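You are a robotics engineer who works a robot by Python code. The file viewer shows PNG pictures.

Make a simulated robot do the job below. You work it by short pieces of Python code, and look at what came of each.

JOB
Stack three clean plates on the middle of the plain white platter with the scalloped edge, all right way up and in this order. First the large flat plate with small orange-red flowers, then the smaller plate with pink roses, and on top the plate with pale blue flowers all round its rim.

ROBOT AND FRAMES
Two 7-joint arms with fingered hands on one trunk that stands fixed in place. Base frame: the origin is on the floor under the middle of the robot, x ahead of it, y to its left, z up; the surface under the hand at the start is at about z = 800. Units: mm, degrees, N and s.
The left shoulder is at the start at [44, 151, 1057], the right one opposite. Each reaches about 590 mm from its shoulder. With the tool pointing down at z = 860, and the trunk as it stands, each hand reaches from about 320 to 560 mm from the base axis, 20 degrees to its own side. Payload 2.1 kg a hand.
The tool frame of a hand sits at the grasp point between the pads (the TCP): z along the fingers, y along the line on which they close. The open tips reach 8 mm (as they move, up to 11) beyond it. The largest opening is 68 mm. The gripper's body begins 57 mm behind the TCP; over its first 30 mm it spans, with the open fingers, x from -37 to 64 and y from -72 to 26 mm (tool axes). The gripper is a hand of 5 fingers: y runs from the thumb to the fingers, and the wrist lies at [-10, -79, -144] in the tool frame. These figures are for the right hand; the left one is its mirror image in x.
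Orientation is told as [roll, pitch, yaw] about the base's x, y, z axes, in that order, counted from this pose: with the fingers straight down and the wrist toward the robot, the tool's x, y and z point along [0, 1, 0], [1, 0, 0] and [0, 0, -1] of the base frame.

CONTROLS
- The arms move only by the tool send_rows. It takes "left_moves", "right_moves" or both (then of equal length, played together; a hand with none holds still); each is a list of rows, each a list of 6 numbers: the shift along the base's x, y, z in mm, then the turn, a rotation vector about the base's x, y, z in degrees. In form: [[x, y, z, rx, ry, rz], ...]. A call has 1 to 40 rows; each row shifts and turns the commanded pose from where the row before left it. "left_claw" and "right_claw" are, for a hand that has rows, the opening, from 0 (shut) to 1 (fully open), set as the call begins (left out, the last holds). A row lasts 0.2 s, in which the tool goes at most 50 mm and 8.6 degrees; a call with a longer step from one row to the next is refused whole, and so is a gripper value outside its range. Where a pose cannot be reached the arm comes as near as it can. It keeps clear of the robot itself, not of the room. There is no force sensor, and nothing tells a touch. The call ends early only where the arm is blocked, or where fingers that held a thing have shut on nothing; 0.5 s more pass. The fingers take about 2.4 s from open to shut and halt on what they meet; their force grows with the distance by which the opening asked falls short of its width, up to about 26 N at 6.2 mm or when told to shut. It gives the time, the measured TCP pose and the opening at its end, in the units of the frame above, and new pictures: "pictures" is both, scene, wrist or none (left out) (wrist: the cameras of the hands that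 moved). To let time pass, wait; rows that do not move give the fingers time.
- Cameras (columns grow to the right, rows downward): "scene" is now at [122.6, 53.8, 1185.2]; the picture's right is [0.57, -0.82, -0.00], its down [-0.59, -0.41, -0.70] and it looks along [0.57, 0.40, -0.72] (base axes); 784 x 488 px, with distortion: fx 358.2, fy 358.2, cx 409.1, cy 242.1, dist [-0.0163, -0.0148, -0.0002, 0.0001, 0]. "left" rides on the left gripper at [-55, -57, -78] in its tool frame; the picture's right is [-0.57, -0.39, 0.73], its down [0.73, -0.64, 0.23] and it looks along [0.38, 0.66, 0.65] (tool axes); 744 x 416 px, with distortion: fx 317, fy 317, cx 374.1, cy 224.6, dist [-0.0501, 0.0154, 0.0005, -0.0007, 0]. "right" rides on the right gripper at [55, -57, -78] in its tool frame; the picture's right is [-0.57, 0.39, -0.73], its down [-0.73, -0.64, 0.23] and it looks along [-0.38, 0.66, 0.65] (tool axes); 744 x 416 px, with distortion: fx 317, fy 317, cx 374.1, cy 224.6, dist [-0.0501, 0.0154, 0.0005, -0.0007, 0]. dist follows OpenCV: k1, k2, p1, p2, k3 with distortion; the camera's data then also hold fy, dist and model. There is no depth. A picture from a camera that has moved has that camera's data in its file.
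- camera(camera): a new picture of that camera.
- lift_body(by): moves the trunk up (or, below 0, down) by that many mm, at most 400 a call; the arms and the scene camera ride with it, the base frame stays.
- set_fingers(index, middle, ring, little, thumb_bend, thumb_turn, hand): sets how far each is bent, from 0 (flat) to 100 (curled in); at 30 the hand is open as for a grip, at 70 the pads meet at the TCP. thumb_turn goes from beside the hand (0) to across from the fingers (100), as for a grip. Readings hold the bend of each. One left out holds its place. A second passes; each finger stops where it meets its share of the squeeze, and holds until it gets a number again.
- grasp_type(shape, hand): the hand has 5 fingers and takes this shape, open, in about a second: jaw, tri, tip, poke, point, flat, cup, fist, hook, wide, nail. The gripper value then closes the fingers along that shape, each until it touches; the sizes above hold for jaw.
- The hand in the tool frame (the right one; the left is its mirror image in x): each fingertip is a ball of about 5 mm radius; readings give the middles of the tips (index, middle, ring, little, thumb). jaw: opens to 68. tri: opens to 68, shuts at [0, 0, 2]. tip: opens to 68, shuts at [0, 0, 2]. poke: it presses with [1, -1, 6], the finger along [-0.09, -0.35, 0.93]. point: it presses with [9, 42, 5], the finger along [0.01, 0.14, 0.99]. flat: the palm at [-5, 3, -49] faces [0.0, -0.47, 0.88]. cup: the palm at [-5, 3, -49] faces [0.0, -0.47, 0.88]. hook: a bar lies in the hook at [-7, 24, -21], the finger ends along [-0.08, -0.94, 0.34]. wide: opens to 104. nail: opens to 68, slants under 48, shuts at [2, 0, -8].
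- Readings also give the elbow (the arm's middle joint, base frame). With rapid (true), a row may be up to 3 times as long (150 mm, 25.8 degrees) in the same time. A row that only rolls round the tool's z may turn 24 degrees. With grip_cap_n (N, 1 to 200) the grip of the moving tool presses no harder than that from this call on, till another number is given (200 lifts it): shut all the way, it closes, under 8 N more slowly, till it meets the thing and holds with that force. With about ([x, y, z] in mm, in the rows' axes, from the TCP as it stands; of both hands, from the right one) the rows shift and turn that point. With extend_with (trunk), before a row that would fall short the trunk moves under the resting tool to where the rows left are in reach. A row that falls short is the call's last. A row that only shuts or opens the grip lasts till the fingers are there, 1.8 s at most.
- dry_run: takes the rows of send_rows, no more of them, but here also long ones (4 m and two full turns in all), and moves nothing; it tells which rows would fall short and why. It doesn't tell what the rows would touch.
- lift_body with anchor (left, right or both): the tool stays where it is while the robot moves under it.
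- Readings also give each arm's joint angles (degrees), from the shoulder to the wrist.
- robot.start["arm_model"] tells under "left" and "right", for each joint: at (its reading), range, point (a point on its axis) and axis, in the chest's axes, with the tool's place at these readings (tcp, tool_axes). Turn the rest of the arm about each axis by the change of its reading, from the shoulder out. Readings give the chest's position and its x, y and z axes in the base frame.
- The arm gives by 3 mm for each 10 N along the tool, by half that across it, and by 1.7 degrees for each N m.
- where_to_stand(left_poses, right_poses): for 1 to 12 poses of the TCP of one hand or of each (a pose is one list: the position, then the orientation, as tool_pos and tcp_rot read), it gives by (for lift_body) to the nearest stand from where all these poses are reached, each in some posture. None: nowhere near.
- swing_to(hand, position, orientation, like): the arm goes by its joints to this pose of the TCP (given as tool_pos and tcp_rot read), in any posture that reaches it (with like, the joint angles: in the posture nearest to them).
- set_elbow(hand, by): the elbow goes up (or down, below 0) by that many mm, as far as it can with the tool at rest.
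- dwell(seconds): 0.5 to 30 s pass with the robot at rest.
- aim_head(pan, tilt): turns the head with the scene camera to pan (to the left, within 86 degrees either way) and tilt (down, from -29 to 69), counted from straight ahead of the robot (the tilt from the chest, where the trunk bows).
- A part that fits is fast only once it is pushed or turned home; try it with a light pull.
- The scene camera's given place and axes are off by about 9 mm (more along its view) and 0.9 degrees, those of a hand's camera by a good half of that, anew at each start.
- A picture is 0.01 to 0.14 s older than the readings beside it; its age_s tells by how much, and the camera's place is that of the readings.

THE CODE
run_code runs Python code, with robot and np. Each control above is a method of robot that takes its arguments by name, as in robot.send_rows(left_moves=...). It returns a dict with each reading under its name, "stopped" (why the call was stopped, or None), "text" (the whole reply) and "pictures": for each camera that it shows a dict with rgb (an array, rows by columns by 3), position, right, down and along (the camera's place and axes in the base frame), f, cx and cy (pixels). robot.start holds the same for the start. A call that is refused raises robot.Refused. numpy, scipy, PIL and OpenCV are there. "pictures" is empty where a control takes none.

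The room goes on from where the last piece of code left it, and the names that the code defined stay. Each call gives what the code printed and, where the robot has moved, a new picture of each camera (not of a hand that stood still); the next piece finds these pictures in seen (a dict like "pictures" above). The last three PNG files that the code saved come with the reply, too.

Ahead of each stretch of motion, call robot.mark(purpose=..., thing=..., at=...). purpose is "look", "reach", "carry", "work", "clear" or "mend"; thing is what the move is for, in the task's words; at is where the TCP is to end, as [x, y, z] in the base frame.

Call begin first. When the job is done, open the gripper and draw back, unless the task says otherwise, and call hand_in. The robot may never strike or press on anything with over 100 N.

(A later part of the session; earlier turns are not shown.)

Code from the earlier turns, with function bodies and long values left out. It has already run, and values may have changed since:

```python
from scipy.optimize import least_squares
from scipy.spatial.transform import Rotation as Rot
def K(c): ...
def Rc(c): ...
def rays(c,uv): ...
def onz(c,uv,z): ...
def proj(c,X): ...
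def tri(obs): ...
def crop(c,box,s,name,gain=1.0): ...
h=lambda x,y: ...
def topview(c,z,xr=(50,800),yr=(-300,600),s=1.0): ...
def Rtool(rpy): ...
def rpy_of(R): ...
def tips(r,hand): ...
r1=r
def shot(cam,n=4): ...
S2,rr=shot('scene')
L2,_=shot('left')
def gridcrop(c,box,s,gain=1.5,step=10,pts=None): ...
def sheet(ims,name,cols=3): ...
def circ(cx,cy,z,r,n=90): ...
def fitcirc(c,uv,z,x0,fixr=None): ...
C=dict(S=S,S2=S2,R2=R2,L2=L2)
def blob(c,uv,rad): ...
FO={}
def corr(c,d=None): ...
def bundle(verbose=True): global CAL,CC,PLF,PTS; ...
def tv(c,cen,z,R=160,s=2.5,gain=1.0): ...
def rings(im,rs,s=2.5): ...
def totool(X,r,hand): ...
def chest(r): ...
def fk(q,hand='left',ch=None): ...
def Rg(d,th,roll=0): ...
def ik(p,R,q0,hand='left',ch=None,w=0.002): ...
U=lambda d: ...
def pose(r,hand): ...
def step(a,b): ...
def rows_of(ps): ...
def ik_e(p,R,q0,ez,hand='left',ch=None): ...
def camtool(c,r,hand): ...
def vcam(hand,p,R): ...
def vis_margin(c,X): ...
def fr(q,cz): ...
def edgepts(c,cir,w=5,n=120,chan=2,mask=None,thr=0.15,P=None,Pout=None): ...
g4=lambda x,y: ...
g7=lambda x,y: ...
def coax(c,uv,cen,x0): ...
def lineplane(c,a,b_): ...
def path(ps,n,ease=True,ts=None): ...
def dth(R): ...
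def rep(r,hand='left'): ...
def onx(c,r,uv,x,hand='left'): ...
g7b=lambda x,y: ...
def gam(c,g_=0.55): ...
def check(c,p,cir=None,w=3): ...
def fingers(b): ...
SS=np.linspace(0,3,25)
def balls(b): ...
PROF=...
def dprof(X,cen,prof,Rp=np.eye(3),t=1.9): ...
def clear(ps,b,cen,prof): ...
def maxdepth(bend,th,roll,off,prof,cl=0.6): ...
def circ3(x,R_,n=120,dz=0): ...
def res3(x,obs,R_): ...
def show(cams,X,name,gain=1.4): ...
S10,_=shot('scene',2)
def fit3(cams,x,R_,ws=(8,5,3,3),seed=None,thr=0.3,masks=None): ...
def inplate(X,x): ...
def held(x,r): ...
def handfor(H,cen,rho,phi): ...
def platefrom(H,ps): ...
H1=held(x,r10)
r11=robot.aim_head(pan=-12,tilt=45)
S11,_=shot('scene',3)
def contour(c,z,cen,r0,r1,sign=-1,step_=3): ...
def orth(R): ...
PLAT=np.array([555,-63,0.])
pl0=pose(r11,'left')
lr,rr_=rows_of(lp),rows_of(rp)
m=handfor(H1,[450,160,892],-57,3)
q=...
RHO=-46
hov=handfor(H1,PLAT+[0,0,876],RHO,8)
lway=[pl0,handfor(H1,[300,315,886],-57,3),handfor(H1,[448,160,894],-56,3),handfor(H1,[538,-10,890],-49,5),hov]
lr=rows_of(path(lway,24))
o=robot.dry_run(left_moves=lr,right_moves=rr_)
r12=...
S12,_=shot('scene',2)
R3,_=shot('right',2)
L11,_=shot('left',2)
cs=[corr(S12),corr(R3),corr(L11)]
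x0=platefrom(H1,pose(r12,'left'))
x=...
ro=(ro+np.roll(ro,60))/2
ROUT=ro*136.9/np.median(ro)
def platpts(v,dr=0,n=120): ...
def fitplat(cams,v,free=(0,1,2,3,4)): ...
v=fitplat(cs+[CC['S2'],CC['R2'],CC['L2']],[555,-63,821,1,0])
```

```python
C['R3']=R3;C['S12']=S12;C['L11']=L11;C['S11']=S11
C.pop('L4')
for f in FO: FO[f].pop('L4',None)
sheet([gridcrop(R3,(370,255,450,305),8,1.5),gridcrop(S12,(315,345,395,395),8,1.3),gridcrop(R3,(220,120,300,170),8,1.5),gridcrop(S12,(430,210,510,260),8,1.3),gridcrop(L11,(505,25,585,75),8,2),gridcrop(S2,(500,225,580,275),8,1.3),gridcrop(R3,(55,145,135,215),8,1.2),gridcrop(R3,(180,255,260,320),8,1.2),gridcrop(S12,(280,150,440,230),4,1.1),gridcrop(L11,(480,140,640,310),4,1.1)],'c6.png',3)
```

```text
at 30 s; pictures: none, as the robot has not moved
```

View /workdir/runs/start0/c6.png

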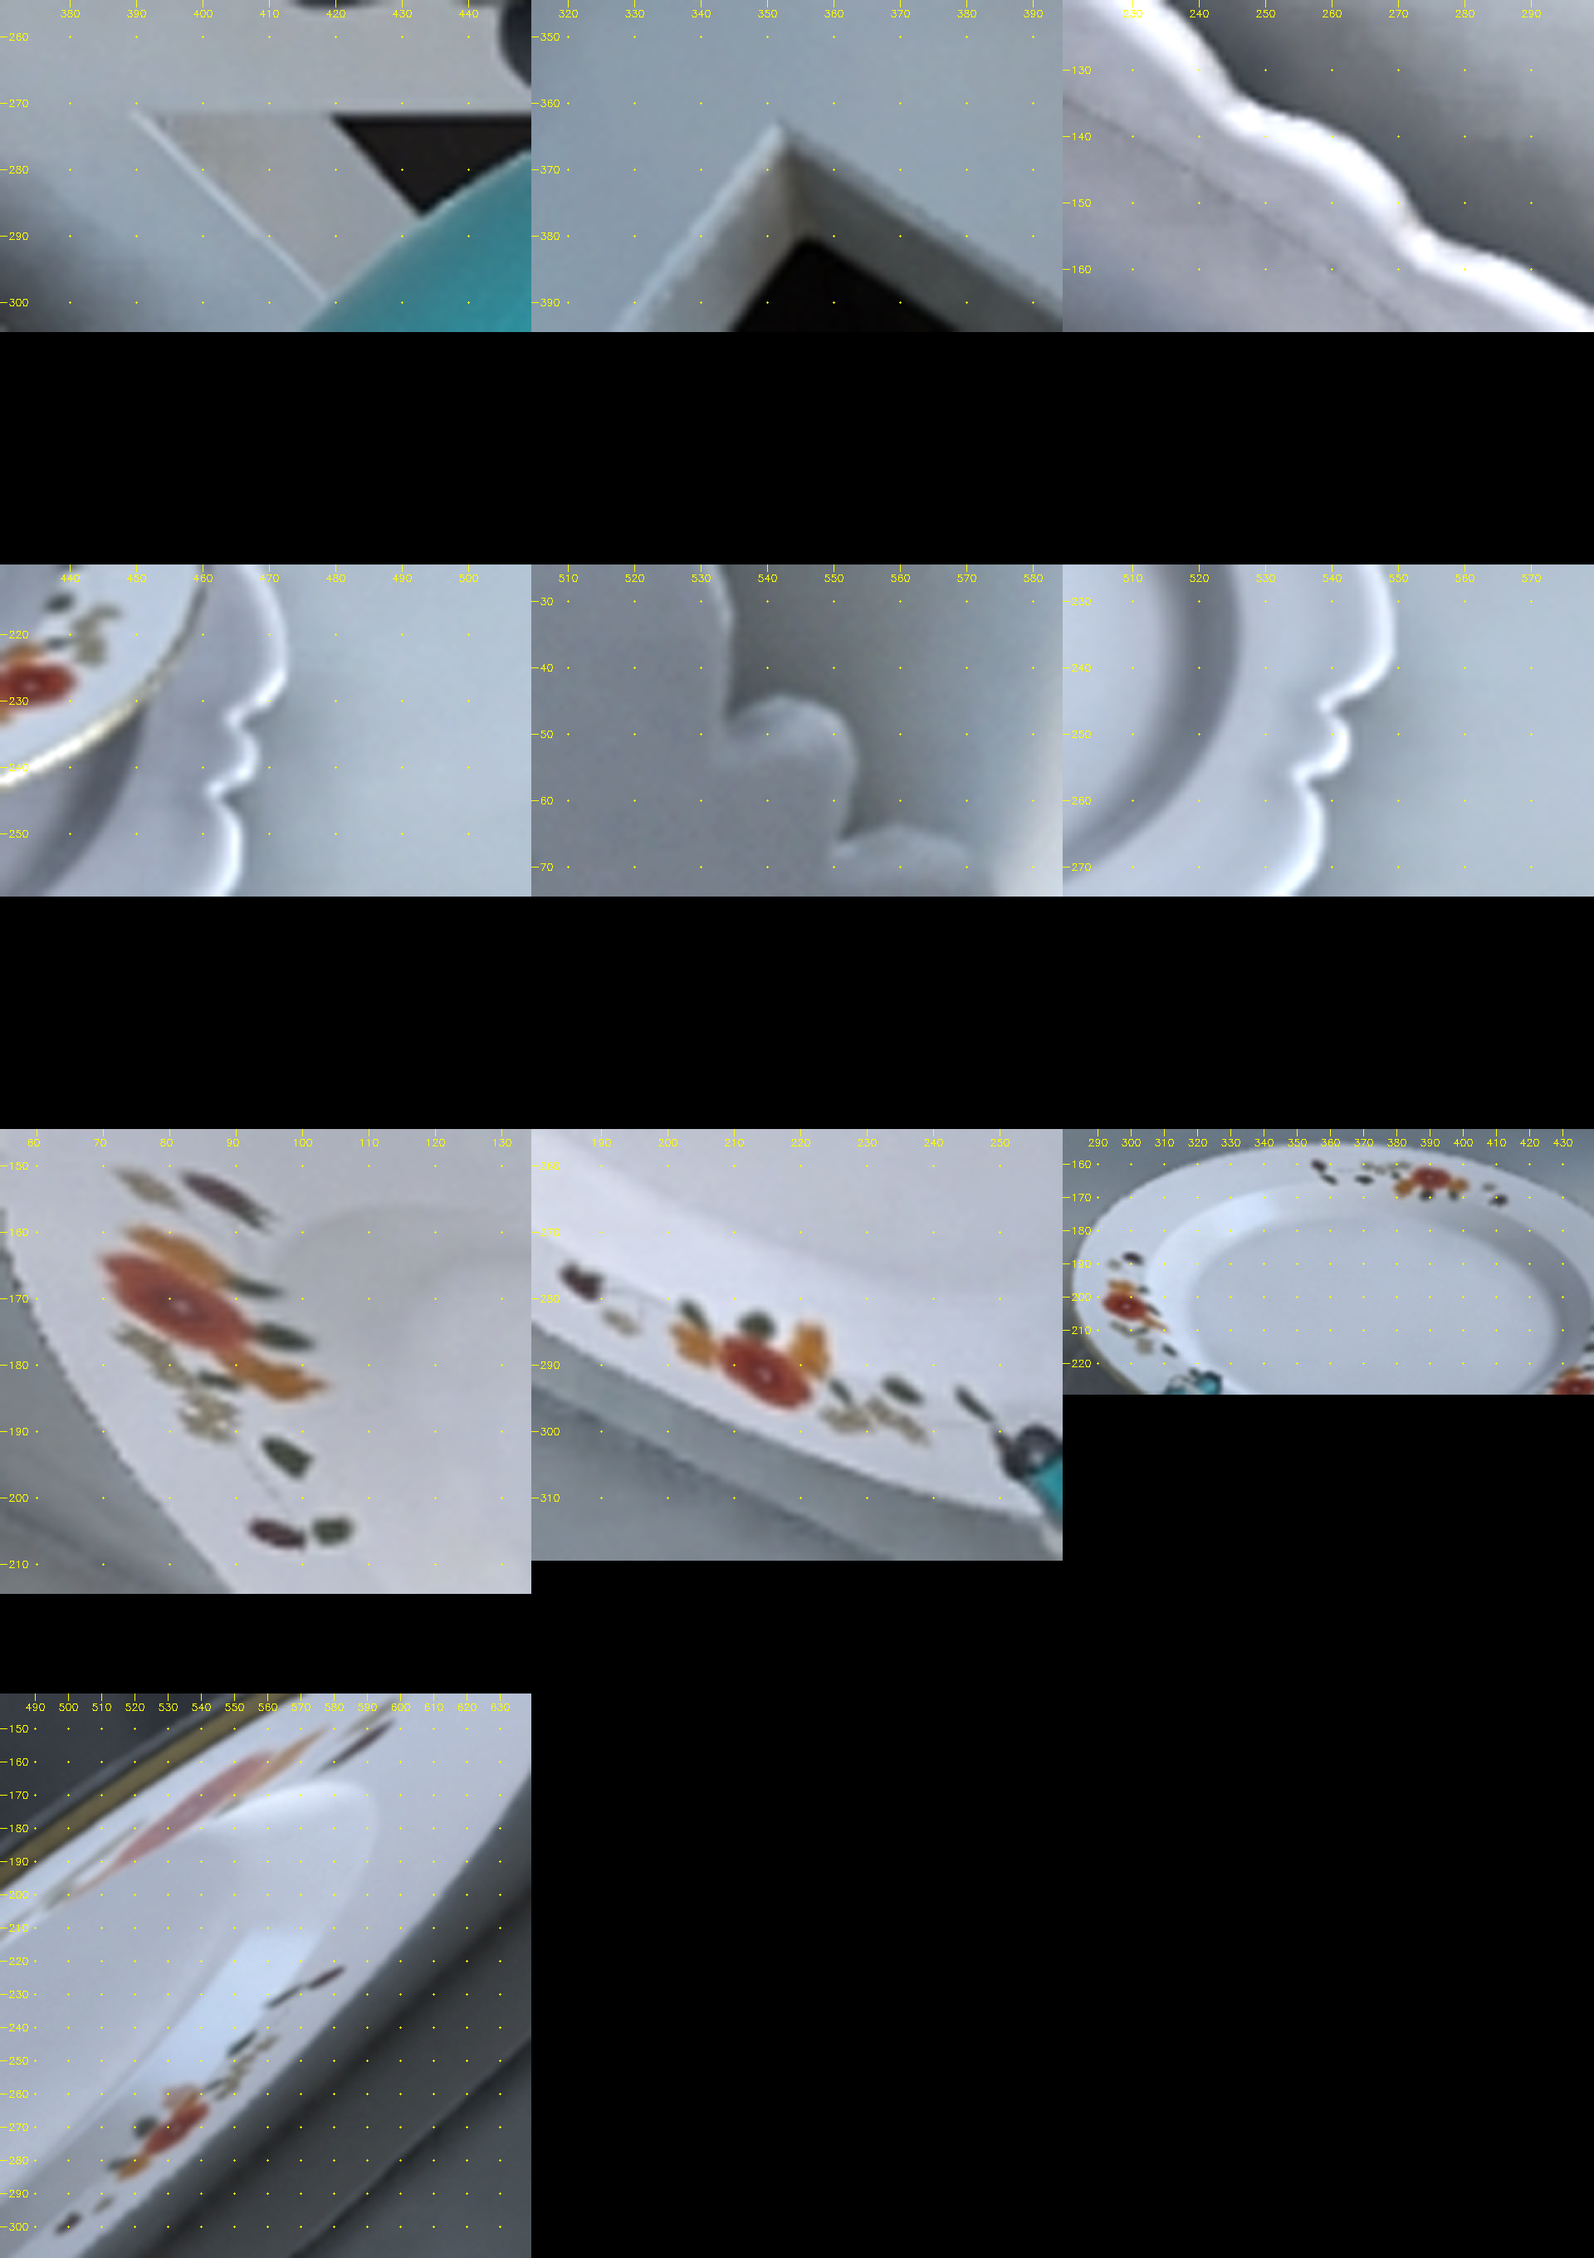

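```python
A=np.array
C.pop('S11')
FO['corner']['R3']=A([389,271.3]);FO['corner']['S12']=A([351.7,362.8])
FO['n1']=dict(R3=A([246.5,136.5]),S12=A([464.8,232.8]),S2=A([539.2,245.7]))
FO['n2']=dict(R3=A([273,156.5]),S12=A([461.8,243.4]),S2=A([535.3,256.2]))
FO['n3']=dict(L11=A([534,49.5]),R2=h(559,356),S2=h(746,402),S=h(1192,445))
FO['n4']=dict(L11=A([550.5,66.5]),R2=h(587,352),S2=h(760,386),S=h(1212,436))
FO['h1']=dict(R3=A([81.6,171.2]),S12=A([390.3,164]),L11=A([532.5,270.7]))
FO['h2']=dict(R3=A([214.6,291.4]),S12=A([298.2,202.7]),L11=A([539.5,173]))
FO['h3']=dict(R3=A([96.3,205.4]),S12=A([356.3,160.4]),L11=A([578,225]))
FO['h4']=dict(R3=A([187,277.5]),S12=A([300.5,188.3]),L11=A([589,153.5]))
bundle(False)
for k in CAL: print(k,np.round(CAL[k],2))
print(PLF)
for f in ('corner','n1','n2','n3','n4','h1','h2','h3','h4'): print(f,np.round(PTS[f],1),[np.round(proj(CC[k],PTS[f])[0]-u,1).tolist() for k,u in FO[f].items()])
print('platter',np.mean([PTS[f] for f in ('n1','n2','n3','n4')],0))
for k in ('S12','R3','L11'):
    a=corr(C[k]); print(k,np.round(CC[k]['position']-a['position'],1),np.round(Rot.from_matrix(Rc(CC[k]).T@Rc(a)).as_rotvec(degrees=True),2))
cs=[CC['S12'],CC['R3'],CC['L11']]
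x=fit3(cs,[556,-62,871.5,8.6,4.2],121.5,ws=(4,3))
v=fitplat(cs+[CC['S2'],CC['R2']],[558,-63.5,816.5,1.015,0])
for c in cs+[CC['S2'],CC['R2']]: fitplat([c],v,(0,1))
print(inplate(tips(r12,'left'),x))
cen=np.r_[v[:2],0]
print('shoulder',coax(CC['S2'],[h(*p) for p in [(750,450),(775,395),(890,360),(1000,393),(1053,470),(1010,535),(900,563),(800,525)]],cen,[815,112]))
print('floor',coax(CC['S2'],[h(*p) for p in [(773,455),(797,408),(890,378),(985,405),(1031,470),(995,530),(900,557),(812,520)]],cen,[808,96]))
print('floor R2',coax(CC['R2'],[h(*p) for p in [(484,545),(510,450),(595,405),(690,455),(727,550),(700,650),(620,697),(530,650)]],cen,[808,96]))
```

```text
scene [ 0.77 -6.45 15.98  0.1   0.04  0.67]
left [-0.43 -0.3   7.97  0.28  0.05 -0.09]
right [1.93 0.89 0.11 0.06 0.09 0.19]
{'big': array([253.97989102, 339.03647565, 825.120482  , 121.15796964]), 'pink': array([422.4543061 , 168.75914094, 826.74066275, 113.21024299]), 'blue': array([576.98471126, 354.7401864 , 826.78016061, 112.35462259])}
corner [ 3.504e+02 -7.000e-01  7.996e+02] [[-0.3, -0.4], [-0.1, -0.6], [0.0, 0.1], [0.4, -0.1], [0.4, 0.2]]
n1 [ 501.8 -182.8  820.8] [[-0.4, 0.1], [-0.0, 0.3], [0.1, 0.5]]
n2 [ 482.2 -171.8  821.2] [[-0.2, 0.1], [0.1, 0.1], [-0.0, 0.3]]
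n3 [610.   57.4 819.1] [[0.1, 0.1], [0.9, 0.2], [-0.3, -0.3], [-1.2, 0.6]]
n4 [631.8  46.8 817.5] [[0.1, 0.1], [0.4, 0.0], [-0.0, 0.2], [-0.7, 0.4]]
h1 [ 649.3 -101.9  856.6] [[0.0, -0.1], [-0.3, -0.2], [-0.1, 0.1]]
h2 [541.5  38.1 887.1] [[-0.4, 0.3], [-0.1, -0.4], [-0.2, -0.1]]
h3 [660.  -49.2 864.6] [[0.1, -0.0], [0.0, -0.2], [-0.0, -0.0]]
h4 [578.   35.4 883.1] [[0.1, 0.0], [0.1, -0.3], [-0.0, -0.0]]
platter [556.45853099 -62.603593   819.64854177]
S12 [ 0.  -0.2  0.2] [-0.03 -0.07 -0.04]
R3 [0.3 0.  0.4] [ 0.07 -0.05 -0.02]
L11 [-0.2 -0.2 -0.3] [-0.    0.01 -0.03]
rim centre [555.9 -62.7 874.1] tilt 9.5 low side az -64 n [120, 115, 60] inl 274
platter [ 5.5473e+02 -6.2910e+01  8.2065e+02  1.0100e+00 -3.0000e-02] [72, 60, 41, 120, 111] 353
platter [ 5.5442e+02 -6.2530e+01  8.2065e+02  1.0100e+00 -3.0000e-02] [68] 63
platter [ 5.5383e+02 -6.1220e+01  8.2065e+02  1.0100e+00 -3.0000e-02] [74] 57
platter [ 5.5667e+02 -6.4090e+01  8.2065e+02  1.0100e+00 -3.0000e-02] [59] 38
platter [ 5.5495e+02 -6.3200e+01  8.2065e+02  1.0100e+00 -3.0000e-02] [120] 120
platter [ 5.5516e+02 -6.2590e+01  8.2065e+02  1.0100e+00 -3.0000e-02] [110] 101
[[99.6, -11.2], [97.1, -14.4], [97.8, -13.8], [109.1, -11.5], [103.3, -3.1]]
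shoulder (array([818.9, 111.1]), array([ 2.2,  4.6, -0.6, -3.9,  0.3, -1.1,  1.2, -2.6]))
floor (array([809.7,  96.9]), array([-0.2,  1.1,  0.3, -1.2,  0.7, -0.6,  2.9, -3. ]))
floor R2 (array([809.5,  98.9]), array([ 0.6,  1.3, -0.9, -2.3,  0.9,  1.5,  1.6, -2.6]))
at 30 s; pictures: none, as the robot has not moved
```

```python
PLAT=np.array([555,-62.7,0.]);PINK=np.array([429,162.4,800.])
TOPP=np.array([[0,809],[95,809],[111,818.5],[136,820.5]])
UND=dict(big=A([[72,0],[79,3.5],[95.5,14.7],[121.5,20.6]]),pink=A([[58,0],[65,3.5],[84.5,15.2],[113.3,22.6]]));UND['blue']=UND['pink']*[.992,1]
HT=dict(big=24.7,pink=26.6,blue=26.6)
def dens(P,n=12): return np.vstack([np.linspace(a,b_,n) for a,b_ in zip(P[:-1],P[1:])])
def rest(name,top,rho,phi,off=0):
    f=np.radians(phi);Q=dens(UND[name]);rf=UND[name][0,0]
    s0=off+rf*(1-np.cos(f)); s=s0+Q[:,0]*np.cos(f)+Q[:,1]*np.sin(f); zz=Q[:,1]*np.cos(f)-Q[:,0]*np.sin(f)
    z0=np.max(np.interp(s,top[:,0],top[:,1],right=800)-zz)
    return PLAT+s0*U(rho)+[0,0,z0],Rot.from_rotvec(np.cross([0,0,1],U(rho))*f).as_matrix()
PALM=A([[x_,y_,z_] for x_ in (-8,2,12,22,30) for y_,z_ in ((19,-55),(8,-66),(-3,-77),(-14,-88))],float)
def hclear(ps,b,top,others=()):
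    B,rad=balls(b);W=ps[0]+np.vstack([B[:4].reshape(-1,3),PALM])@ps[1].T;rd=np.r_[np.tile(rad,4),np.full(len(PALM),8.)]
    return np.round([(dprof(W,PLAT,top-[0,2],t=2)-rd).min()]+[(dprof(W,c_,pf)-rd).min() for c_,pf in others],1)
def gripped(name,top,rho,phi,tp,off=0):
    c_,M=rest(name,top,rho,phi,off);return c_+M@(-tp[0]*U(rho)+[0,0,HT[name]+tp[1]])
bg=[64,61,62,68,75]
for phi,th in ((9.5,-4),(10.5,-3),(9.5,3),(8,7),(7,14),(6,20),(5,26),(4,30)):
    p=gripped('big',TOPP,RHO,phi,(103,-2.5),4);print(phi,th,p.round(1),hclear((p,Rg(-35,th,2)),bg,TOPP,[(PINK,PROF['pink'])]))
def onfingers(name,top,rho,ps,b,off=0):
    B,rad=balls(b);W=(ps[0]+B@ps[1].T)
    for phi in np.arange(0,14,.1):
        c_,M=rest(name,top,rho,phi,off);Y=(W[:4]-c_)@M;rr=np.hypot(Y[...,0],Y[...,1])
        d=dprof(W[:4],c_,PROF[name],M)-rad;above=(rr<PROF[name][-1,0])&(Y[...,2]>np.interp(rr,*PROF[name].T))
        if d.min()>0 and not above.any(): break
    i=np.unravel_index(np.argmin(d),d.shape);w=W[:4][i];e=np.eye(3)*.05
    n=-np.array([dprof(w+k,c_,PROF[name],M)-dprof(w-k,c_,PROF[name],M) for k in e]);n/=np.linalg.norm(n)
    return 'phi %.1f f%d s%.1f slope %.0f lat %.2f gap %.1f thumb %.1f'%(phi,i[0],SS[i[1]],np.degrees(np.arctan2(n@U(rho),n[2])),n@U(rho+90),d.min(),(dprof(W[4],c_,PROF[name],M)-rad).min()),np.round(rr[:,-1])
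def lowest(p,R,b,top,cl=1.5):
    for z in np.arange(900,800,-.5):
        if hclear((np.r_[p[:2],z],R),b,top)[0]<cl: return np.r_[p[:2],z+.5]
for th in (30,45,55,65):
    R=Rg(-35,th,2);tipo=R@fingers(58)[1,3]
    for rt in (96,102,108,114,120,126):
        p=lowest(PLAT-rt*U(RHO+4)-tipo,R,58,TOPP);print(th,rt,p.round(1),*onfingers('big',TOPP,RHO+4,(p,R),58,4))
```

```text
9.5 -4 [490.4   4.2 859.8] [5.1 6.8]
10.5 -3 [491.1   3.5 862.7] [ 8.4 10.2]
9.5 3 [490.4   4.2 859.8] [ 7.4 11.7]
8 7 [489.6   5.1 855.3] [ 4.4 10.6]
7 14 [489.    5.6 852.4] [ 4.3 14.1]
6 20 [488.5   6.2 849.4] [ 4.1 17. ]
5 26 [488.    6.6 846.4] [ 4.1 18.4]
4 30 [487.6   7.1 843.4] [ 3.2 18. ]
30 96 [491.7   4.3 843. ] phi 3.3 f3 s3.0 slope 16 lat 0.04 gap 0.3 thumb 14.2 [103. 101. 103. 111.]
30 102 [487.3   8.3 843.5] phi 2.9 f3 s3.0 slope 15 lat 0.04 gap 0.2 thumb 14.2 [109. 107. 109. 116.]
30 108 [482.8  12.3 844. ] phi 2.6 f3 s3.0 slope 17 lat 0.05 gap 0.3 thumb 14.0 [115. 113. 115. 122.]
30 114 [478.4  16.3 844.5] phi 2.0 f2 s3.0 slope 15 lat 0.02 gap 0.1 thumb 14.8 [121. 119. 121. 128.]
30 120 [473.9  20.3 845. ] phi 1.4 f1 s3.0 slope 36 lat -0.00 gap 0.3 thumb 15.7 [127. 124. 126. 134.]
30 126 [469.4  24.3 845. ] phi 0.0 f1 s3.0 slope 82 lat -0.00 gap 2.7 thumb 19.1 [132. 130. 132. 139.]
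45 96 [494.8   2.2 837.5] phi 3.8 f3 s1.5 slope 39 lat 0.11 gap 0.1 thumb 9.0 [103. 101. 102. 109.]
45 102 [490.3   6.3 838.5] phi 3.1 f3 s2.1 slope 24 lat 0.07 gap 0.3 thumb 8.1 [109. 107. 108. 115.]
45 108 [485.8  10.3 839. ] phi 2.5 f3 s2.8 slope 24 lat 0.07 gap 0.1 thumb 8.4 [115. 113. 114. 121.]
45 114 [481.4  14.3 839.5] phi 1.6 f3 s3.0 slope 56 lat 0.14 gap 0.2 thumb 10.0 [121. 118. 120. 126.]
45 120 [476.9  18.3 840. ] phi 0.7 f2 s3.0 slope 47 lat 0.07 gap 0.2 thumb 11.9 [126. 124. 126. 132.]
45 126 [472.5  22.3 840.5] phi 0.0 f1 s3.0 slope 68 lat -0.00 gap 3.4 thumb 13.3 [132. 130. 131. 138.]
55 96 [496.5   1.1 834. ] phi 5.1 f3 s1.2 slope 44 lat 0.12 gap 0.3 thumb 3.4 [103. 101. 102. 108.]
55 102 [492.1   5.1 835.5] phi 4.0 f3 s1.8 slope 44 lat 0.12 gap 0.2 thumb 3.6 [109. 107. 108. 114.]
55 108 [487.6   9.1 836.5] phi 3.1 f3 s2.5 slope 31 lat 0.08 gap 0.3 thumb 3.2 [115. 113. 114. 119.]
55 114 [483.2  13.1 837. ] phi 2.1 f3 s3.0 slope 44 lat 0.12 gap 0.1 thumb 4.8 [121. 118. 120. 125.]
55 120 [478.7  17.1 837.5] phi 0.7 f2 s3.0 slope 43 lat 0.06 gap 0.2 thumb 8.1 [126. 124. 125. 131.]
55 126 [474.2  21.1 838. ] phi 0.0 f1 s3.0 slope 64 lat -0.00 gap 3.7 thumb 9.4 [132. 130. 131. 136.]
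65 96 [4.980e+02 1.000e-01 8.295e+02] phi 8.8 f3 s0.5 slope 87 lat 0.19 gap 0.1 thumb -6.5 [102. 100. 101. 106.]
65 102 [493.6   4.1 832. ] phi 5.3 f3 s1.4 slope 59 lat 0.15 gap 0.0 thumb -2.6 [109. 106. 107. 112.]
65 108 [489.1   8.1 834.5] phi 4.1 f3 s2.1 slope 43 lat 0.11 gap 0.2 thumb -1.4 [115. 113. 113. 118.]
65 114 [484.7  12.2 835. ] phi 2.8 f3 s2.9 slope 40 lat 0.11 gap 0.1 thumb -0.8 [121. 119. 119. 124.]
65 120 [480.2  16.2 835.5] phi 0.9 f2 s3.0 slope 38 lat 0.05 gap 0.2 thumb 3.7 [126. 124. 125. 129.]
65 126 [475.7  20.2 836. ] phi 0.0 f2 s3.0 slope 78 lat 0.08 gap 3.3 thumb 5.6 [132. 130. 130. 135.]
at 30 s; pictures: none, as the robot has not moved
```

```python
for th,b_ in ((40,44),(48,44),(35,30)):
    R=Rg(-35,th,2);tipo=R@fingers(b_)[1,3]
    for rt in (102,108,114,120,126):
        p=lowest(PLAT-rt*U(RHO+4)-tipo,R,b_,TOPP);print(th,b_,rt,p.round(1),*onfingers('big',TOPP,RHO+4,(p,R),b_,2))
p12=pose(r12,'left')
rho_now=np.degrees(np.arctan2(*(x[:2]-p12[0][:2])[::-1]));print(rho_now)
RHO=-45
way=[p12]+[(gripped('big',TOPP,RHO,phi,(103,-2.5),2)+[0,0,dz],Rg(-35.5,th,ro)) for phi,th,ro,dz in ((9.5,-3,2,0),(7,12,2,-.5),(5.3,25,2,-1))]
rows=rows_of(path(way,12));print(robot.dry_run(left_moves=rows)['text'][:60])
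robot.mark(purpose="carry",thing="large flat plate with orange-red flowers",at=way[-1][0].round().tolist())
r13=robot.send_rows(left_moves=rows);rep(r13);print(way[-1][0])
def look3():
    return [corr(shot(k,2)[0]) for k in ('scene','right','left')]
def xrest(name,top,rho,phi,off=0):
    c_,M=rest(name,top,rho,phi,off);return np.r_[c_+M[:,2]*HT[name],(np.cross([0,0,1],U(rho))*phi)[:2]]
cs=look3();x=fit3(cs[:2],xrest('big',TOPP,RHO,5.3,2),121.5,ws=(4,3,2.5));v=fitplat(cs[:2],[555,-62.8,820.6,1.008,0],(0,1))
print(inplate(tips(r13,'left'),x),'foot',circ3(x,72,dz=-24.7)[:,2].min())
```

```text
40 44 102 [494.7   2.7 847.5] phi 5.0 f0 s1.1 slope 44 lat -0.05 gap 0.1 thumb 27.1 [106. 105. 106. 114.]
40 44 108 [490.2   6.8 848.5] phi 3.6 f0 s1.6 slope 40 lat -0.05 gap 0.1 thumb 28.5 [112. 111. 112. 119.]
40 44 114 [485.8  10.8 849.5] phi 2.2 f0 s2.0 slope 52 lat -0.06 gap 0.1 thumb 31.2 [118. 117. 118. 125.]
40 44 120 [481.3  14.8 850. ] phi 0.9 f2 s3.0 slope 27 lat 0.04 gap 0.3 thumb 34.0 [124. 122. 124. 130.]
40 44 126 [476.8  18.8 850.5] phi 0.0 f1 s3.0 slope 60 lat -0.00 gap 1.8 thumb 35.9 [129. 128. 129. 136.]
48 44 102 [497.3   1.  844. ] phi 6.3 f0 s0.9 slope 59 lat -0.06 gap 0.2 thumb 22.2 [106. 104. 106. 113.]
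48 44 108 [492.8   5.  846.5] phi 4.8 f3 s1.9 slope 52 lat 0.13 gap 0.2 thumb 24.2 [112. 111. 112. 119.]
48 44 114 [488.4   9.1 847. ] phi 2.8 f0 s1.9 slope 56 lat -0.07 gap 0.1 thumb 26.5 [118. 117. 118. 124.]
48 44 120 [483.9  13.1 847.5] phi 1.0 f2 s2.8 slope 45 lat 0.06 gap 0.2 thumb 29.8 [124. 122. 123. 129.]
48 44 126 [479.4  17.1 848. ] phi 0.0 f1 s3.0 slope 58 lat -0.00 gap 2.0 thumb 31.8 [129. 128. 129. 135.]
35 30 102 [499.4  -1.  856. ] phi 7.5 f0 s0.9 slope 48 lat -0.05 gap 0.1 thumb 39.8 [106. 104. 106. 115.]
35 30 108 [494.9   3.  858.5] phi 6.2 f0 s1.1 slope 65 lat -0.07 gap 0.1 thumb 44.5 [113. 111. 112. 122.]
35 30 114 [490.5   7.  859.5] phi 4.2 f0 s1.8 slope 56 lat -0.07 gap 0.1 thumb 49.6 [119. 117. 118. 127.]
35 30 120 [486.   11.1 860. ] phi 1.6 f0 s2.4 slope 69 lat -0.08 gap 0.1 thumb 55.9 [124. 122. 124. 132.]
35 30 126 [481.6  15.1 860.5] phi 0.0 f1 s3.0 slope 59 lat -0.00 gap 1.8 thumb 59.7 [130. 128. 130. 138.]
-44.23293642261719
every row is in reach
left fingertips at the last pose, as n
t 32.4 stopped None [485.1   9.3 849.5] [-34.5  23.8   1.9] w 7.9 [66.0, 64.0, 64.0, 66.0, 76.0, 100.0] 
 q [62.5, 12.8, -52.1, 73.3, -137.2, 75.0, 8.1] [235.2, 178.8, 948.9] 
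 tips [[-3.1, 9.9, 1.1], [7.2, 9.5, 2.0], [17.5, 10.9, 0.3], [28.1, 10.2, -8.0], [0.3, 1.9, -0.9]] 
 [[484.6, 13.8, 840.1], [479.5, 4.8, 839.8], [471.8, -2.3, 838.8], [459.7, -6.9, 842.5], [483.7, 10.0, 848.1]]
[485.561269    6.738731  846.2699411]
rim centre [554.  -66.  838.8] tilt 6.2 low side az -34 n [94, 91] inl 147
platter [553.41 -61.79 820.6    1.01   0.  ] [86, 89] 124
[[105.3, -9.8], [102.4, -10.0], [103.4, -11.2], [111.1, -8.4], [104.0, -1.7]] foot 806.4697857582414
at 32 s; pictures: scene, left
```

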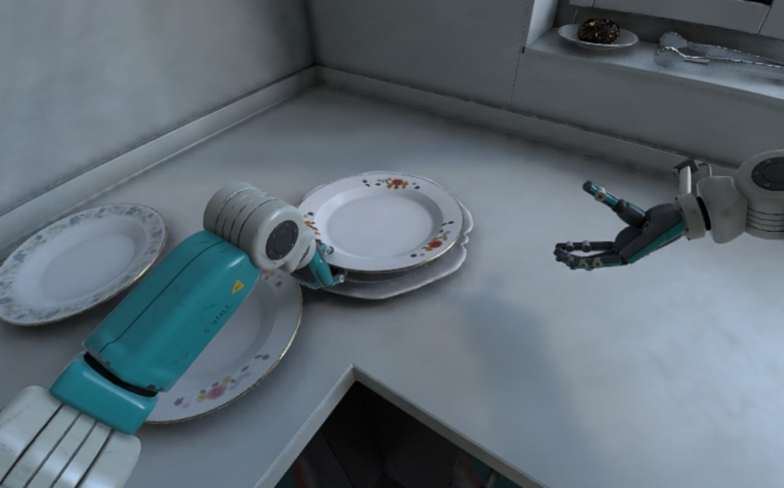

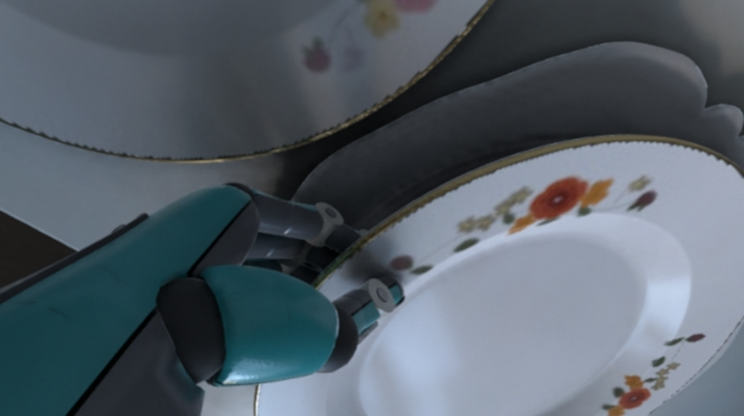

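```python
p13=pose(r13,'left');R=Rg(-35,42,2);tipo=R@fingers(44)[1,3]
e1=(lowest(PLAT-110*U(RHO+3)-tipo,R,44,TOPP),R);e2=(lowest(PLAT-130*U(RHO+3)-tipo,R,44,TOPP),R)
print(e1[0],e2[0])
robot.mark(purpose="clear",thing="large flat plate with orange-red flowers",at=e2[0].round().tolist())
r14=robot.send_rows(left_moves=rows_of(path([p13,((p13[0]+e1[0])/2+[0,0,1.5],Rg(-35,33,2)),e1],6,ease=False)),left_claw=0.63);rep(r14)
cs=look3();x=fit3(cs[:2],xrest('big',TOPP,RHO,3,1)-[0,0,1.5,0,0],121.5,ws=(4,3,2.5));v=fitplat(cs[:2],[555,-62.8,820.6,1.008,0],(0,1))
print(inplate(tips(r14,'left'),x),'foot',circ3(x,72,dz=-24.7)[:,2].min())
```

```text
[489.39781066   7.6523768  848.5       ] [474.53491415  21.03498892 850.        ]
t 34.0 stopped None [492.7   4.  846.2] [-32.8  42.5   2.3] w 42.8 [45.0, 45.0, 45.0, 40.0, 45.0, 99.0] 
 q [78.5, -3.0, -57.2, 37.3, -129.4, 83.7, -1.8] [256.6, 115.1, 1005.4] 
 tips [[-3.9, 25.6, 1.9], [7.8, 26.7, 3.5], [18.4, 25.5, -0.5], [28.4, 32.2, -9.5], [-0.2, -26.9, 2.0]] 
 [[482.3, 17.0, 826.2], [476.1, 7.2, 823.9], [468.2, -0.4, 827.0], [453.3, -2.2, 827.8], [508.5, -7.7, 864.7]]
rim centre [557.4 -66.8 834.2] tilt 1.6 low side az -48 n [79, 107] inl 158
platter [553.78 -61.81 820.6    1.01   0.  ] [103, 73] 153
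[[112.2, -11.2], [109.6, -13.5], [111.0, -10.3], [122.3, -9.8], [77.5, 28.2]] foot 807.4851805199393
at 34 s; pictures: scene, left
```

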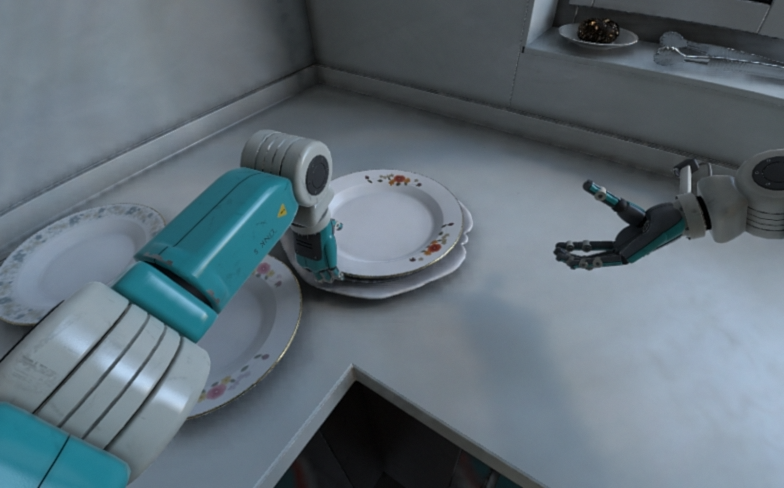

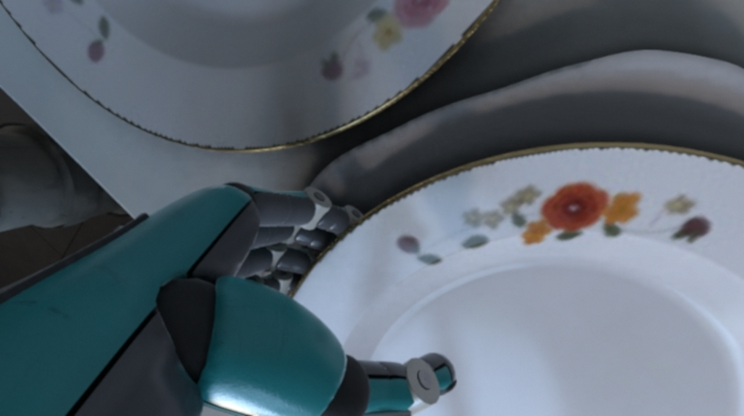

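```python
MT=camtool(L2,r1,'left')
def settled():
    c=robot.camera(camera='left')['pictures']['left'];R=orth(Rc(c).T@MT[1]);return c['position']-R@MT[0],R
p14=settled();print(p14[0],dth(p14[1]))
e2=(p14[0]-22*U(-42)+[0,0,3.5],p14[1])
r15=robot.send_rows(left_moves=rows_of(path([p14,(p14[0]-8*U(-42)+[0,0,2],p14[1]),e2],5)));rep(r15)
cs=look3();x=fit3(cs[:2],[555,-64,833,0,0],121.5,ws=(5,3,2.5));v=fitplat(cs[:2],[555,-62.8,820.6,1.008,0],(0,1))
print(inplate(tips(r15,'left'),x),'foot',circ3(x,72,dz=-24.7)[:,2].min());p15=settled();print(p15[0],dth(p15[1]),e2[0])
```

```text
[491.07345945   3.62192177 845.83915504] [-32.8  42.5   2.2]
t 36.0 stopped None [472.2  24.2 850.3] [-32.8  42.5   2.2] w 42.1 [45.0, 44.0, 45.0, 45.0, 45.0, 99.0] 
 q [74.4, 8.8, -60.3, 59.6, -125.7, 89.3, 6.7] [250.9, 162.6, 987.9] 
 tips [[-3.9, 25.6, 1.9], [7.8, 26.7, 3.5], [18.4, 25.5, -0.5], [27.9, 27.2, -7.5], [-0.2, -26.9, 2.0]] 
 [[461.8, 37.1, 830.3], [455.5, 27.4, 828.0], [447.6, 19.8, 831.2], [437.0, 15.5, 834.3], [488.0, 12.5, 868.8]]
rim centre [558.9 -66.9 832.1] tilt 0.2 low side az -145 n [94, 108] inl 164
platter [553.96 -61.84 820.6    1.01   0.  ] [97, 76] 123
[[142.3, -1.7], [139.9, -4.0], [141.0, -0.8], [147.2, 2.3], [106.4, 36.7]] foot 807.1532847651841
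[473.53228882  23.32858608 849.83032104] [-32.6  42.3   2.3] [474.72427329  18.34279511 849.33915504]
at 36 s; pictures: scene, left
```

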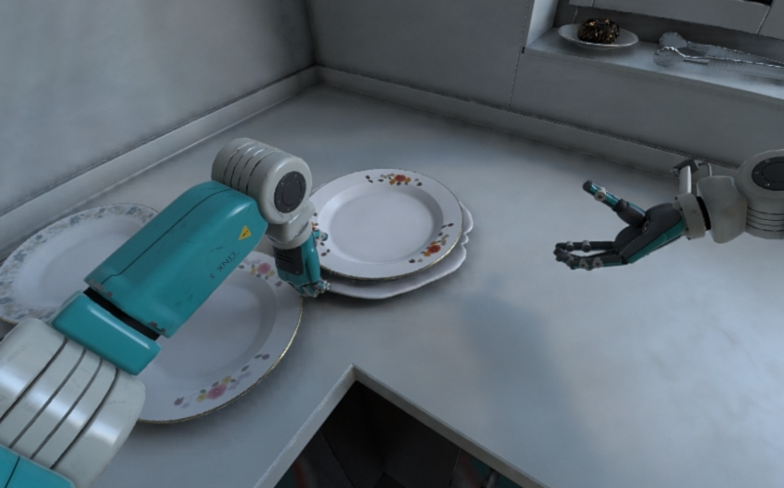

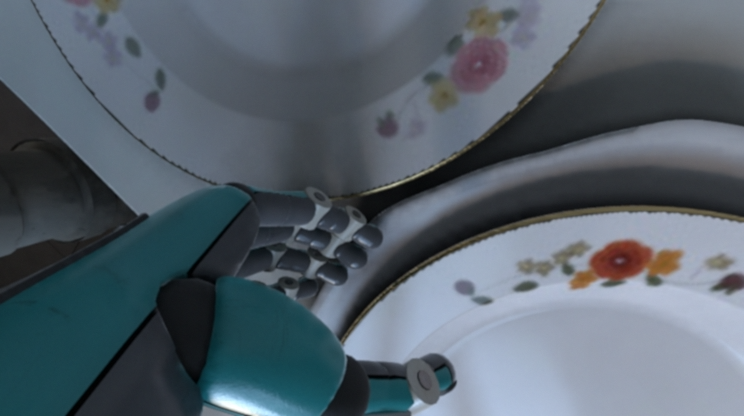

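```python
PROF['pink']=A([[0,5],[63.5,5],[83.5,17.6],[112,24.3]]);PROF['blue']=PROF['pink']*[.992,1]
UND['pink']=A([[58,0],[65,3.5],[84.5,15.8],[113.3,22.6]]);UND['blue']=UND['pink']*[.992,1]
xp=fit3([corr(S10),corr(S11),corr(L11),cs[2]],[429,162.4,826.6,0,0],113.4,ws=(6,4,3))
for c in (corr(S10),corr(S11),cs[0]): check(c,'pink',(429,162.4,826.6,113.3))
for bend in (54,58):
    res=[]
    for th in range(18,36,2):
        for roll in (0,3,6):
            m=maxdepth(bend,th,roll,15,PROF['pink']); res.append((float(m[2][:3].mean().round(1)),th,roll,float(m[0]),float(m[1]),m[2].tolist(),m[3]))
    res.sort(key=lambda a:a[0]); print(bend,*res[:4],sep='\n   ')
```

```text
rim centre [428.7 162.6 826.5] tilt 0.0 low side az 165 n [120, 120, 0, 38] inl 178
pink [429.9 162.6 113.4] 120 0.38
pink [427.4 162.9 112.6] 119 0.32
pink [428.4 162.1 113.3] 71 1.16
54
   (86.0, 20, 3, 83.0, 828.8, [87.3, 84.5, 86.1, 93.8, 74.3], 1)
   (86.2, 20, 6, 83.0, 829.1, [87.6, 84.7, 86.2, 93.8, 74.1], 0)
   (86.6, 22, 3, 83.0, 828.3, [87.9, 85.2, 86.7, 94.4, 73.8], 0)
   (86.9, 22, 0, 83.5, 828.0, [88.1, 85.5, 87.2, 94.9, 74.5], 3)
58
   (85.6, 26, 3, 81.5, 824.8, [87.0, 84.0, 85.7, 93.2, 73.2], 1)
   (86.2, 24, 6, 82.5, 825.7, [87.8, 84.6, 86.2, 93.7, 74.5], 1)
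   (86.2, 26, 6, 82.0, 825.1, [87.8, 84.6, 86.2, 93.6, 73.5], 0)
   (86.5, 28, 3, 82.0, 824.3, [88.0, 85.0, 86.6, 94.0, 73.3], 0)
at 36 s; pictures: none, as the robot has not moved
```

```python
PINK=np.array([429,162.6,800.]);D=-45
g=(PINK-85*U(D-14)+[0,0,24.5],Rg(D,26,4))
pre=(g[0]-42*U(D)+[0,0,6],g[1])
way=[p15,(p15[0]+[-14,22,26],Rg(-35,40,2)),(A([405,150,888.]),Rg(-40,33,3)),(g[0]-50*U(D)+[0,0,48],Rg(D,27,4)),pre]
ps=path(way,15);print([min(clear(p,50,PINK,PROF['pink'])[0]) for p in ps])
rows=rows_of(ps);o=robot.dry_run(left_moves=rows);print(o['text'][:80])
if o['text'].startswith('every'):
    robot.mark(purpose="reach",thing="smaller plate with pink roses",at=g[0].round().tolist())
    r16=robot.send_rows(left_moves=rows,left_claw=0.3);rep(r16);print(pre[0])
    cs=look3();p16=settled();print(p16[0],dth(p16[1]))
    xp=fit3([cs[0],cs[2]],[429,162.4,826.6,0,0],113.4,ws=(6,4,3));fit3([cs[2]],xp,113.6,ws=(6,4,3))
    x=fit3(cs[:2],[559,-67,832,0,0],121.5,ws=(4,3,2.5));v=fitplat(cs[:2],[555,-62.8,820.6,1.008,0],(0,1))
```

```text
[np.float64(11.8), np.float64(15.0), np.float64(21.3), np.float64(26.4), np.float64(33.5), np.float64(41.2), np.float64(49.3), np.float64(52.1), np.float64(45.9), np.float64(35.8), np.float64(29.0), np.float64(30.3), np.float64(31.6), np.float64(23.7), np.float64(16.5), np.float64(17.9)]
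every row is in reach
left fingertips at the last pose, as now bent (base frame)
t 40.0 stopped None [354.4 266.2 833.1] [-43.5  26.5   3.7] w 20.4 [58.0, 58.0, 58.0, 58.0, 58.0, 100.0] 
 q [31.7, 81.9, -42.2, 104.9, -92.0, 50.7, -29.8] [82.6, 365.2, 1020.4] 
 tips [[-4.8, 15.6, 2.3], [7.6, 15.2, 2.7], [17.5, 15.3, 0.9], [27.9, 16.4, -7.5], [-0.9, -16.2, 2.3]] 
 [[355.0, 273.7, 818.5], [346.6, 264.7, 817.8], [338.4, 258.9, 817.9], [325.2, 257.2, 820.0], [360.9, 259.6, 846.6]]
[355.52327882 265.15770537 830.5       ]
[356.15865239 263.42561465 831.70911443] [-43.2  26.6   3.7]
rim centre [427.5 161.8 826.5] tilt 0.8 low side az -35 n [120, 23] inl 132
rim centre [436.1 157.1 805.2] tilt 6.9 low side az -97 n [29] inl 29
rim centre [557.6 -67.9 833.5] tilt 0.1 low side az 115 n [112, 119] inl 171
platter [553.7  -62.23 820.6    1.01   0.  ] [116, 60] 136
at 40 s; pictures: scene, left
```

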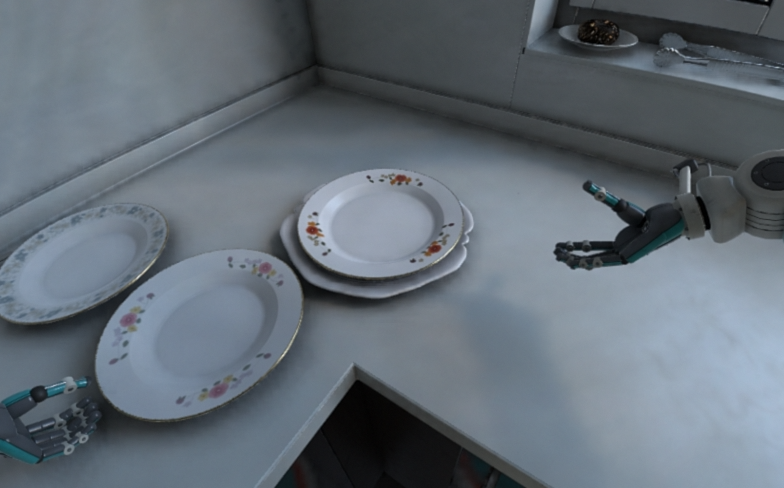

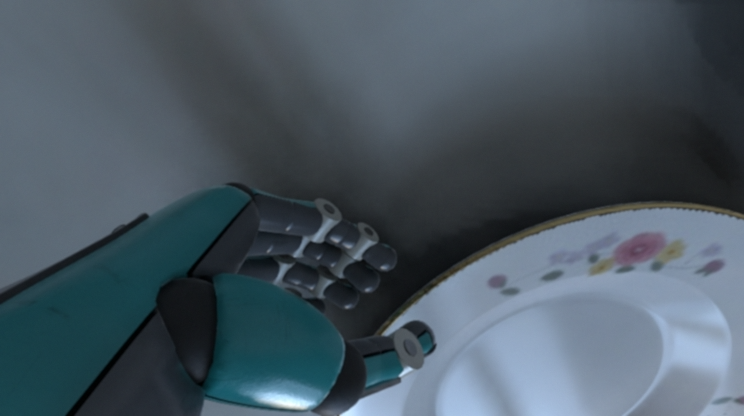

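```python
PINK=np.array([428.4,162.3,800.])
g=(PINK-85*U(D-14)+[0,0,24.8],Rg(D,26,4))
mid=(g[0]-31*U(D)+[0,0,1],g[1])
r17=robot.send_rows(left_moves=rows_of(path([p16,mid,g],7,ts=[0,1,3])));rep(r17);print(g[0])
cs=look3();p17=settled();print(p17[0],dth(p17[1]))
xp=fit3(cs,[428,162,826.6,0,0],113.4,ws=(4,3,3));check(cs[0],'pink',(428,162,826.6,113.3))
print(inplate(p17[0]+A(r17['left_fingertips'])@p17[1].T,xp))
```

```text
t 41.8 stopped None [382.8 235.  824.5] [-43.1  25.9   4.2] w 20.9 [58.0, 58.0, 58.0, 58.0, 58.0, 100.0] 
 q [37.7, 70.1, -43.2, 101.1, -101.7, 57.1, -24.3] [106.2, 351.3, 988.9] 
 tips [[-4.8, 15.6, 2.3], [7.9, 14.5, 2.0], [17.5, 15.3, 0.9], [27.9, 16.4, -7.5], [-0.9, -16.2, 2.3]] 
 [[383.6, 242.5, 809.9], [374.7, 233.4, 810.0], [367.0, 227.6, 809.1], [353.8, 225.9, 811.0], [389.2, 228.4, 838.1]]
[384.62176363 235.15922056 824.8       ]
[383.54144773 234.03329965 824.14687321] [-43.   25.9   4.2]
rim centre [426.8 162.3 827.6] tilt 0.5 low side az 61 n [120, 116, 26] inl 211
pink [427.4 162.8 112.7] 120 0.38
[[90.1, -17.7], [87.0, -17.6], [87.4, -18.6], [95.6, -16.8], [74.9, 10.4]]
at 42 s; pictures: scene, left
```

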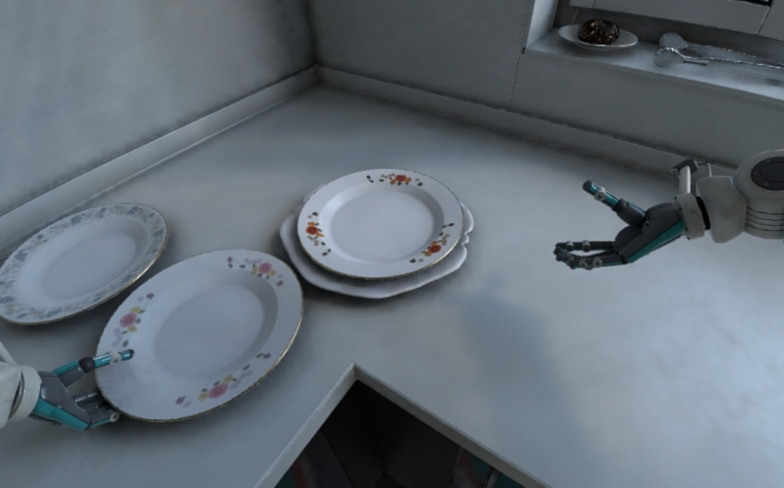

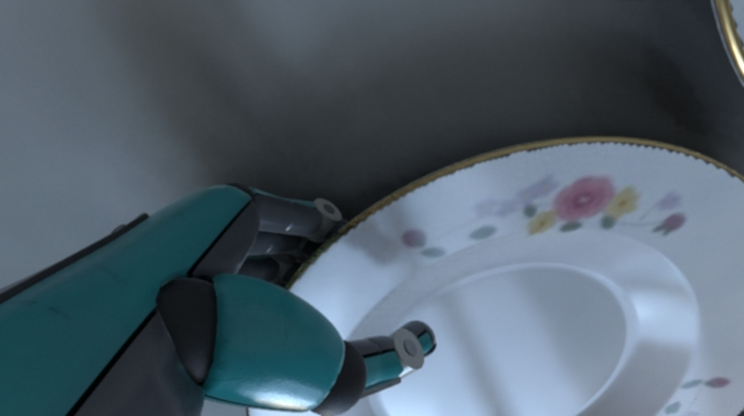

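```python
t4=(p17[0]-4*U(D)+[0,0,9],Rg(D,12,1))
r18=robot.send_rows(left_moves=rows_of(path([p17,t4],5))+[[0]*6]*2,left_claw=0.0);rep(r18)
if r18['stopped'] is None and r18['left_bend'][4]>70:
    robot.mark(purpose="carry",thing="smaller plate with pink roses",at=[492,2,855])
    t5=(t4[0]-9*U(D)+[0,0,28],Rg(D,-8,1))
    r19=robot.send_rows(left_moves=rows_of(path([t4,(t4[0]-7*U(D)+[0,0,8],Rg(D,4,1)),t5],8)));rep(r19);print(t5[0])
    cs=look3();p19=settled();print(p19[0],dth(p19[1]))
    x0=platefrom((A([19,14,87.]),H1[1]),p19)
    xp=fit3(cs[:1],x0,113.2,ws=(12,8,5,3));xp=fit3(cs,xp,113.4,ws=(5,3,3))
    print(inplate(p19[0]+A(r19['left_fingertips'])@p19[1].T,xp),'foot',circ3(xp,58,dz=-26.6)[:,2].min())
    show(cs[::2],circ3(xp,113.4,60),'d1.png')
```

```text
t 43.7 stopped None [379.9 238.7 832. ] [-44.8  11.6   1.3] w 3.8 [66.0, 65.0, 65.0, 68.0, 76.0, 100.0] 
 q [26.8, 74.9, -38.2, 98.8, -81.1, 40.2, -41.8] [86.2, 358.3, 999.0] 
 tips [[-4.5, 8.4, 2.7], [6.0, 9.7, 2.0], [18.6, 10.2, 1.1], [29.0, 7.4, -7.7], [-0.8, 0.6, 0.4]] 
 [[383.9, 241.3, 823.3], [375.8, 234.6, 822.0], [366.2, 226.4, 821.4], [353.1, 224.7, 825.7], [380.7, 239.1, 831.3]]
t 46.6 stopped None [374.6 246.  861.2] [-45.4  -8.1   1. ] w 4.4 [65.0, 63.0, 67.0, 71.0, 76.0, 100.0] 
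 q [3.4, 75.1, -18.3, 96.1, -42.4, 32.0, -80.7] [63.9, 359.6, 989.7] 
 tips [[-3.7, 10.1, 1.9], [11.3, 10.1, 2.4], [18.3, 8.1, 0.1], [26.9, 6.3, -9.0], [-1.8, 0.2, -0.5]] 
 [[379.7, 246.4, 851.5], [369.4, 235.5, 851.3], [362.6, 232.3, 852.9], [350.0, 232.8, 853.2], [375.6, 247.6, 861.0]]
[374.34905958 243.22568781 861.14687321]
[375.2901096  244.81390179 859.87502856] [-45.   -8.2   0.8]
rim centre [425.7 169.4 863.6] tilt 5.9 low side az 44 n [113] inl 105
rim centre [424.9 168.8 865. ] tilt 6.2 low side az 46 n [113, 83, 47] inl 169
[[88.8, -12.1], [85.5, -13.8], [87.6, -13.0], [97.0, -13.6], [91.7, -2.9]] foot 832.3299301567398
at 47 s; pictures: scene, left, d1.png
```

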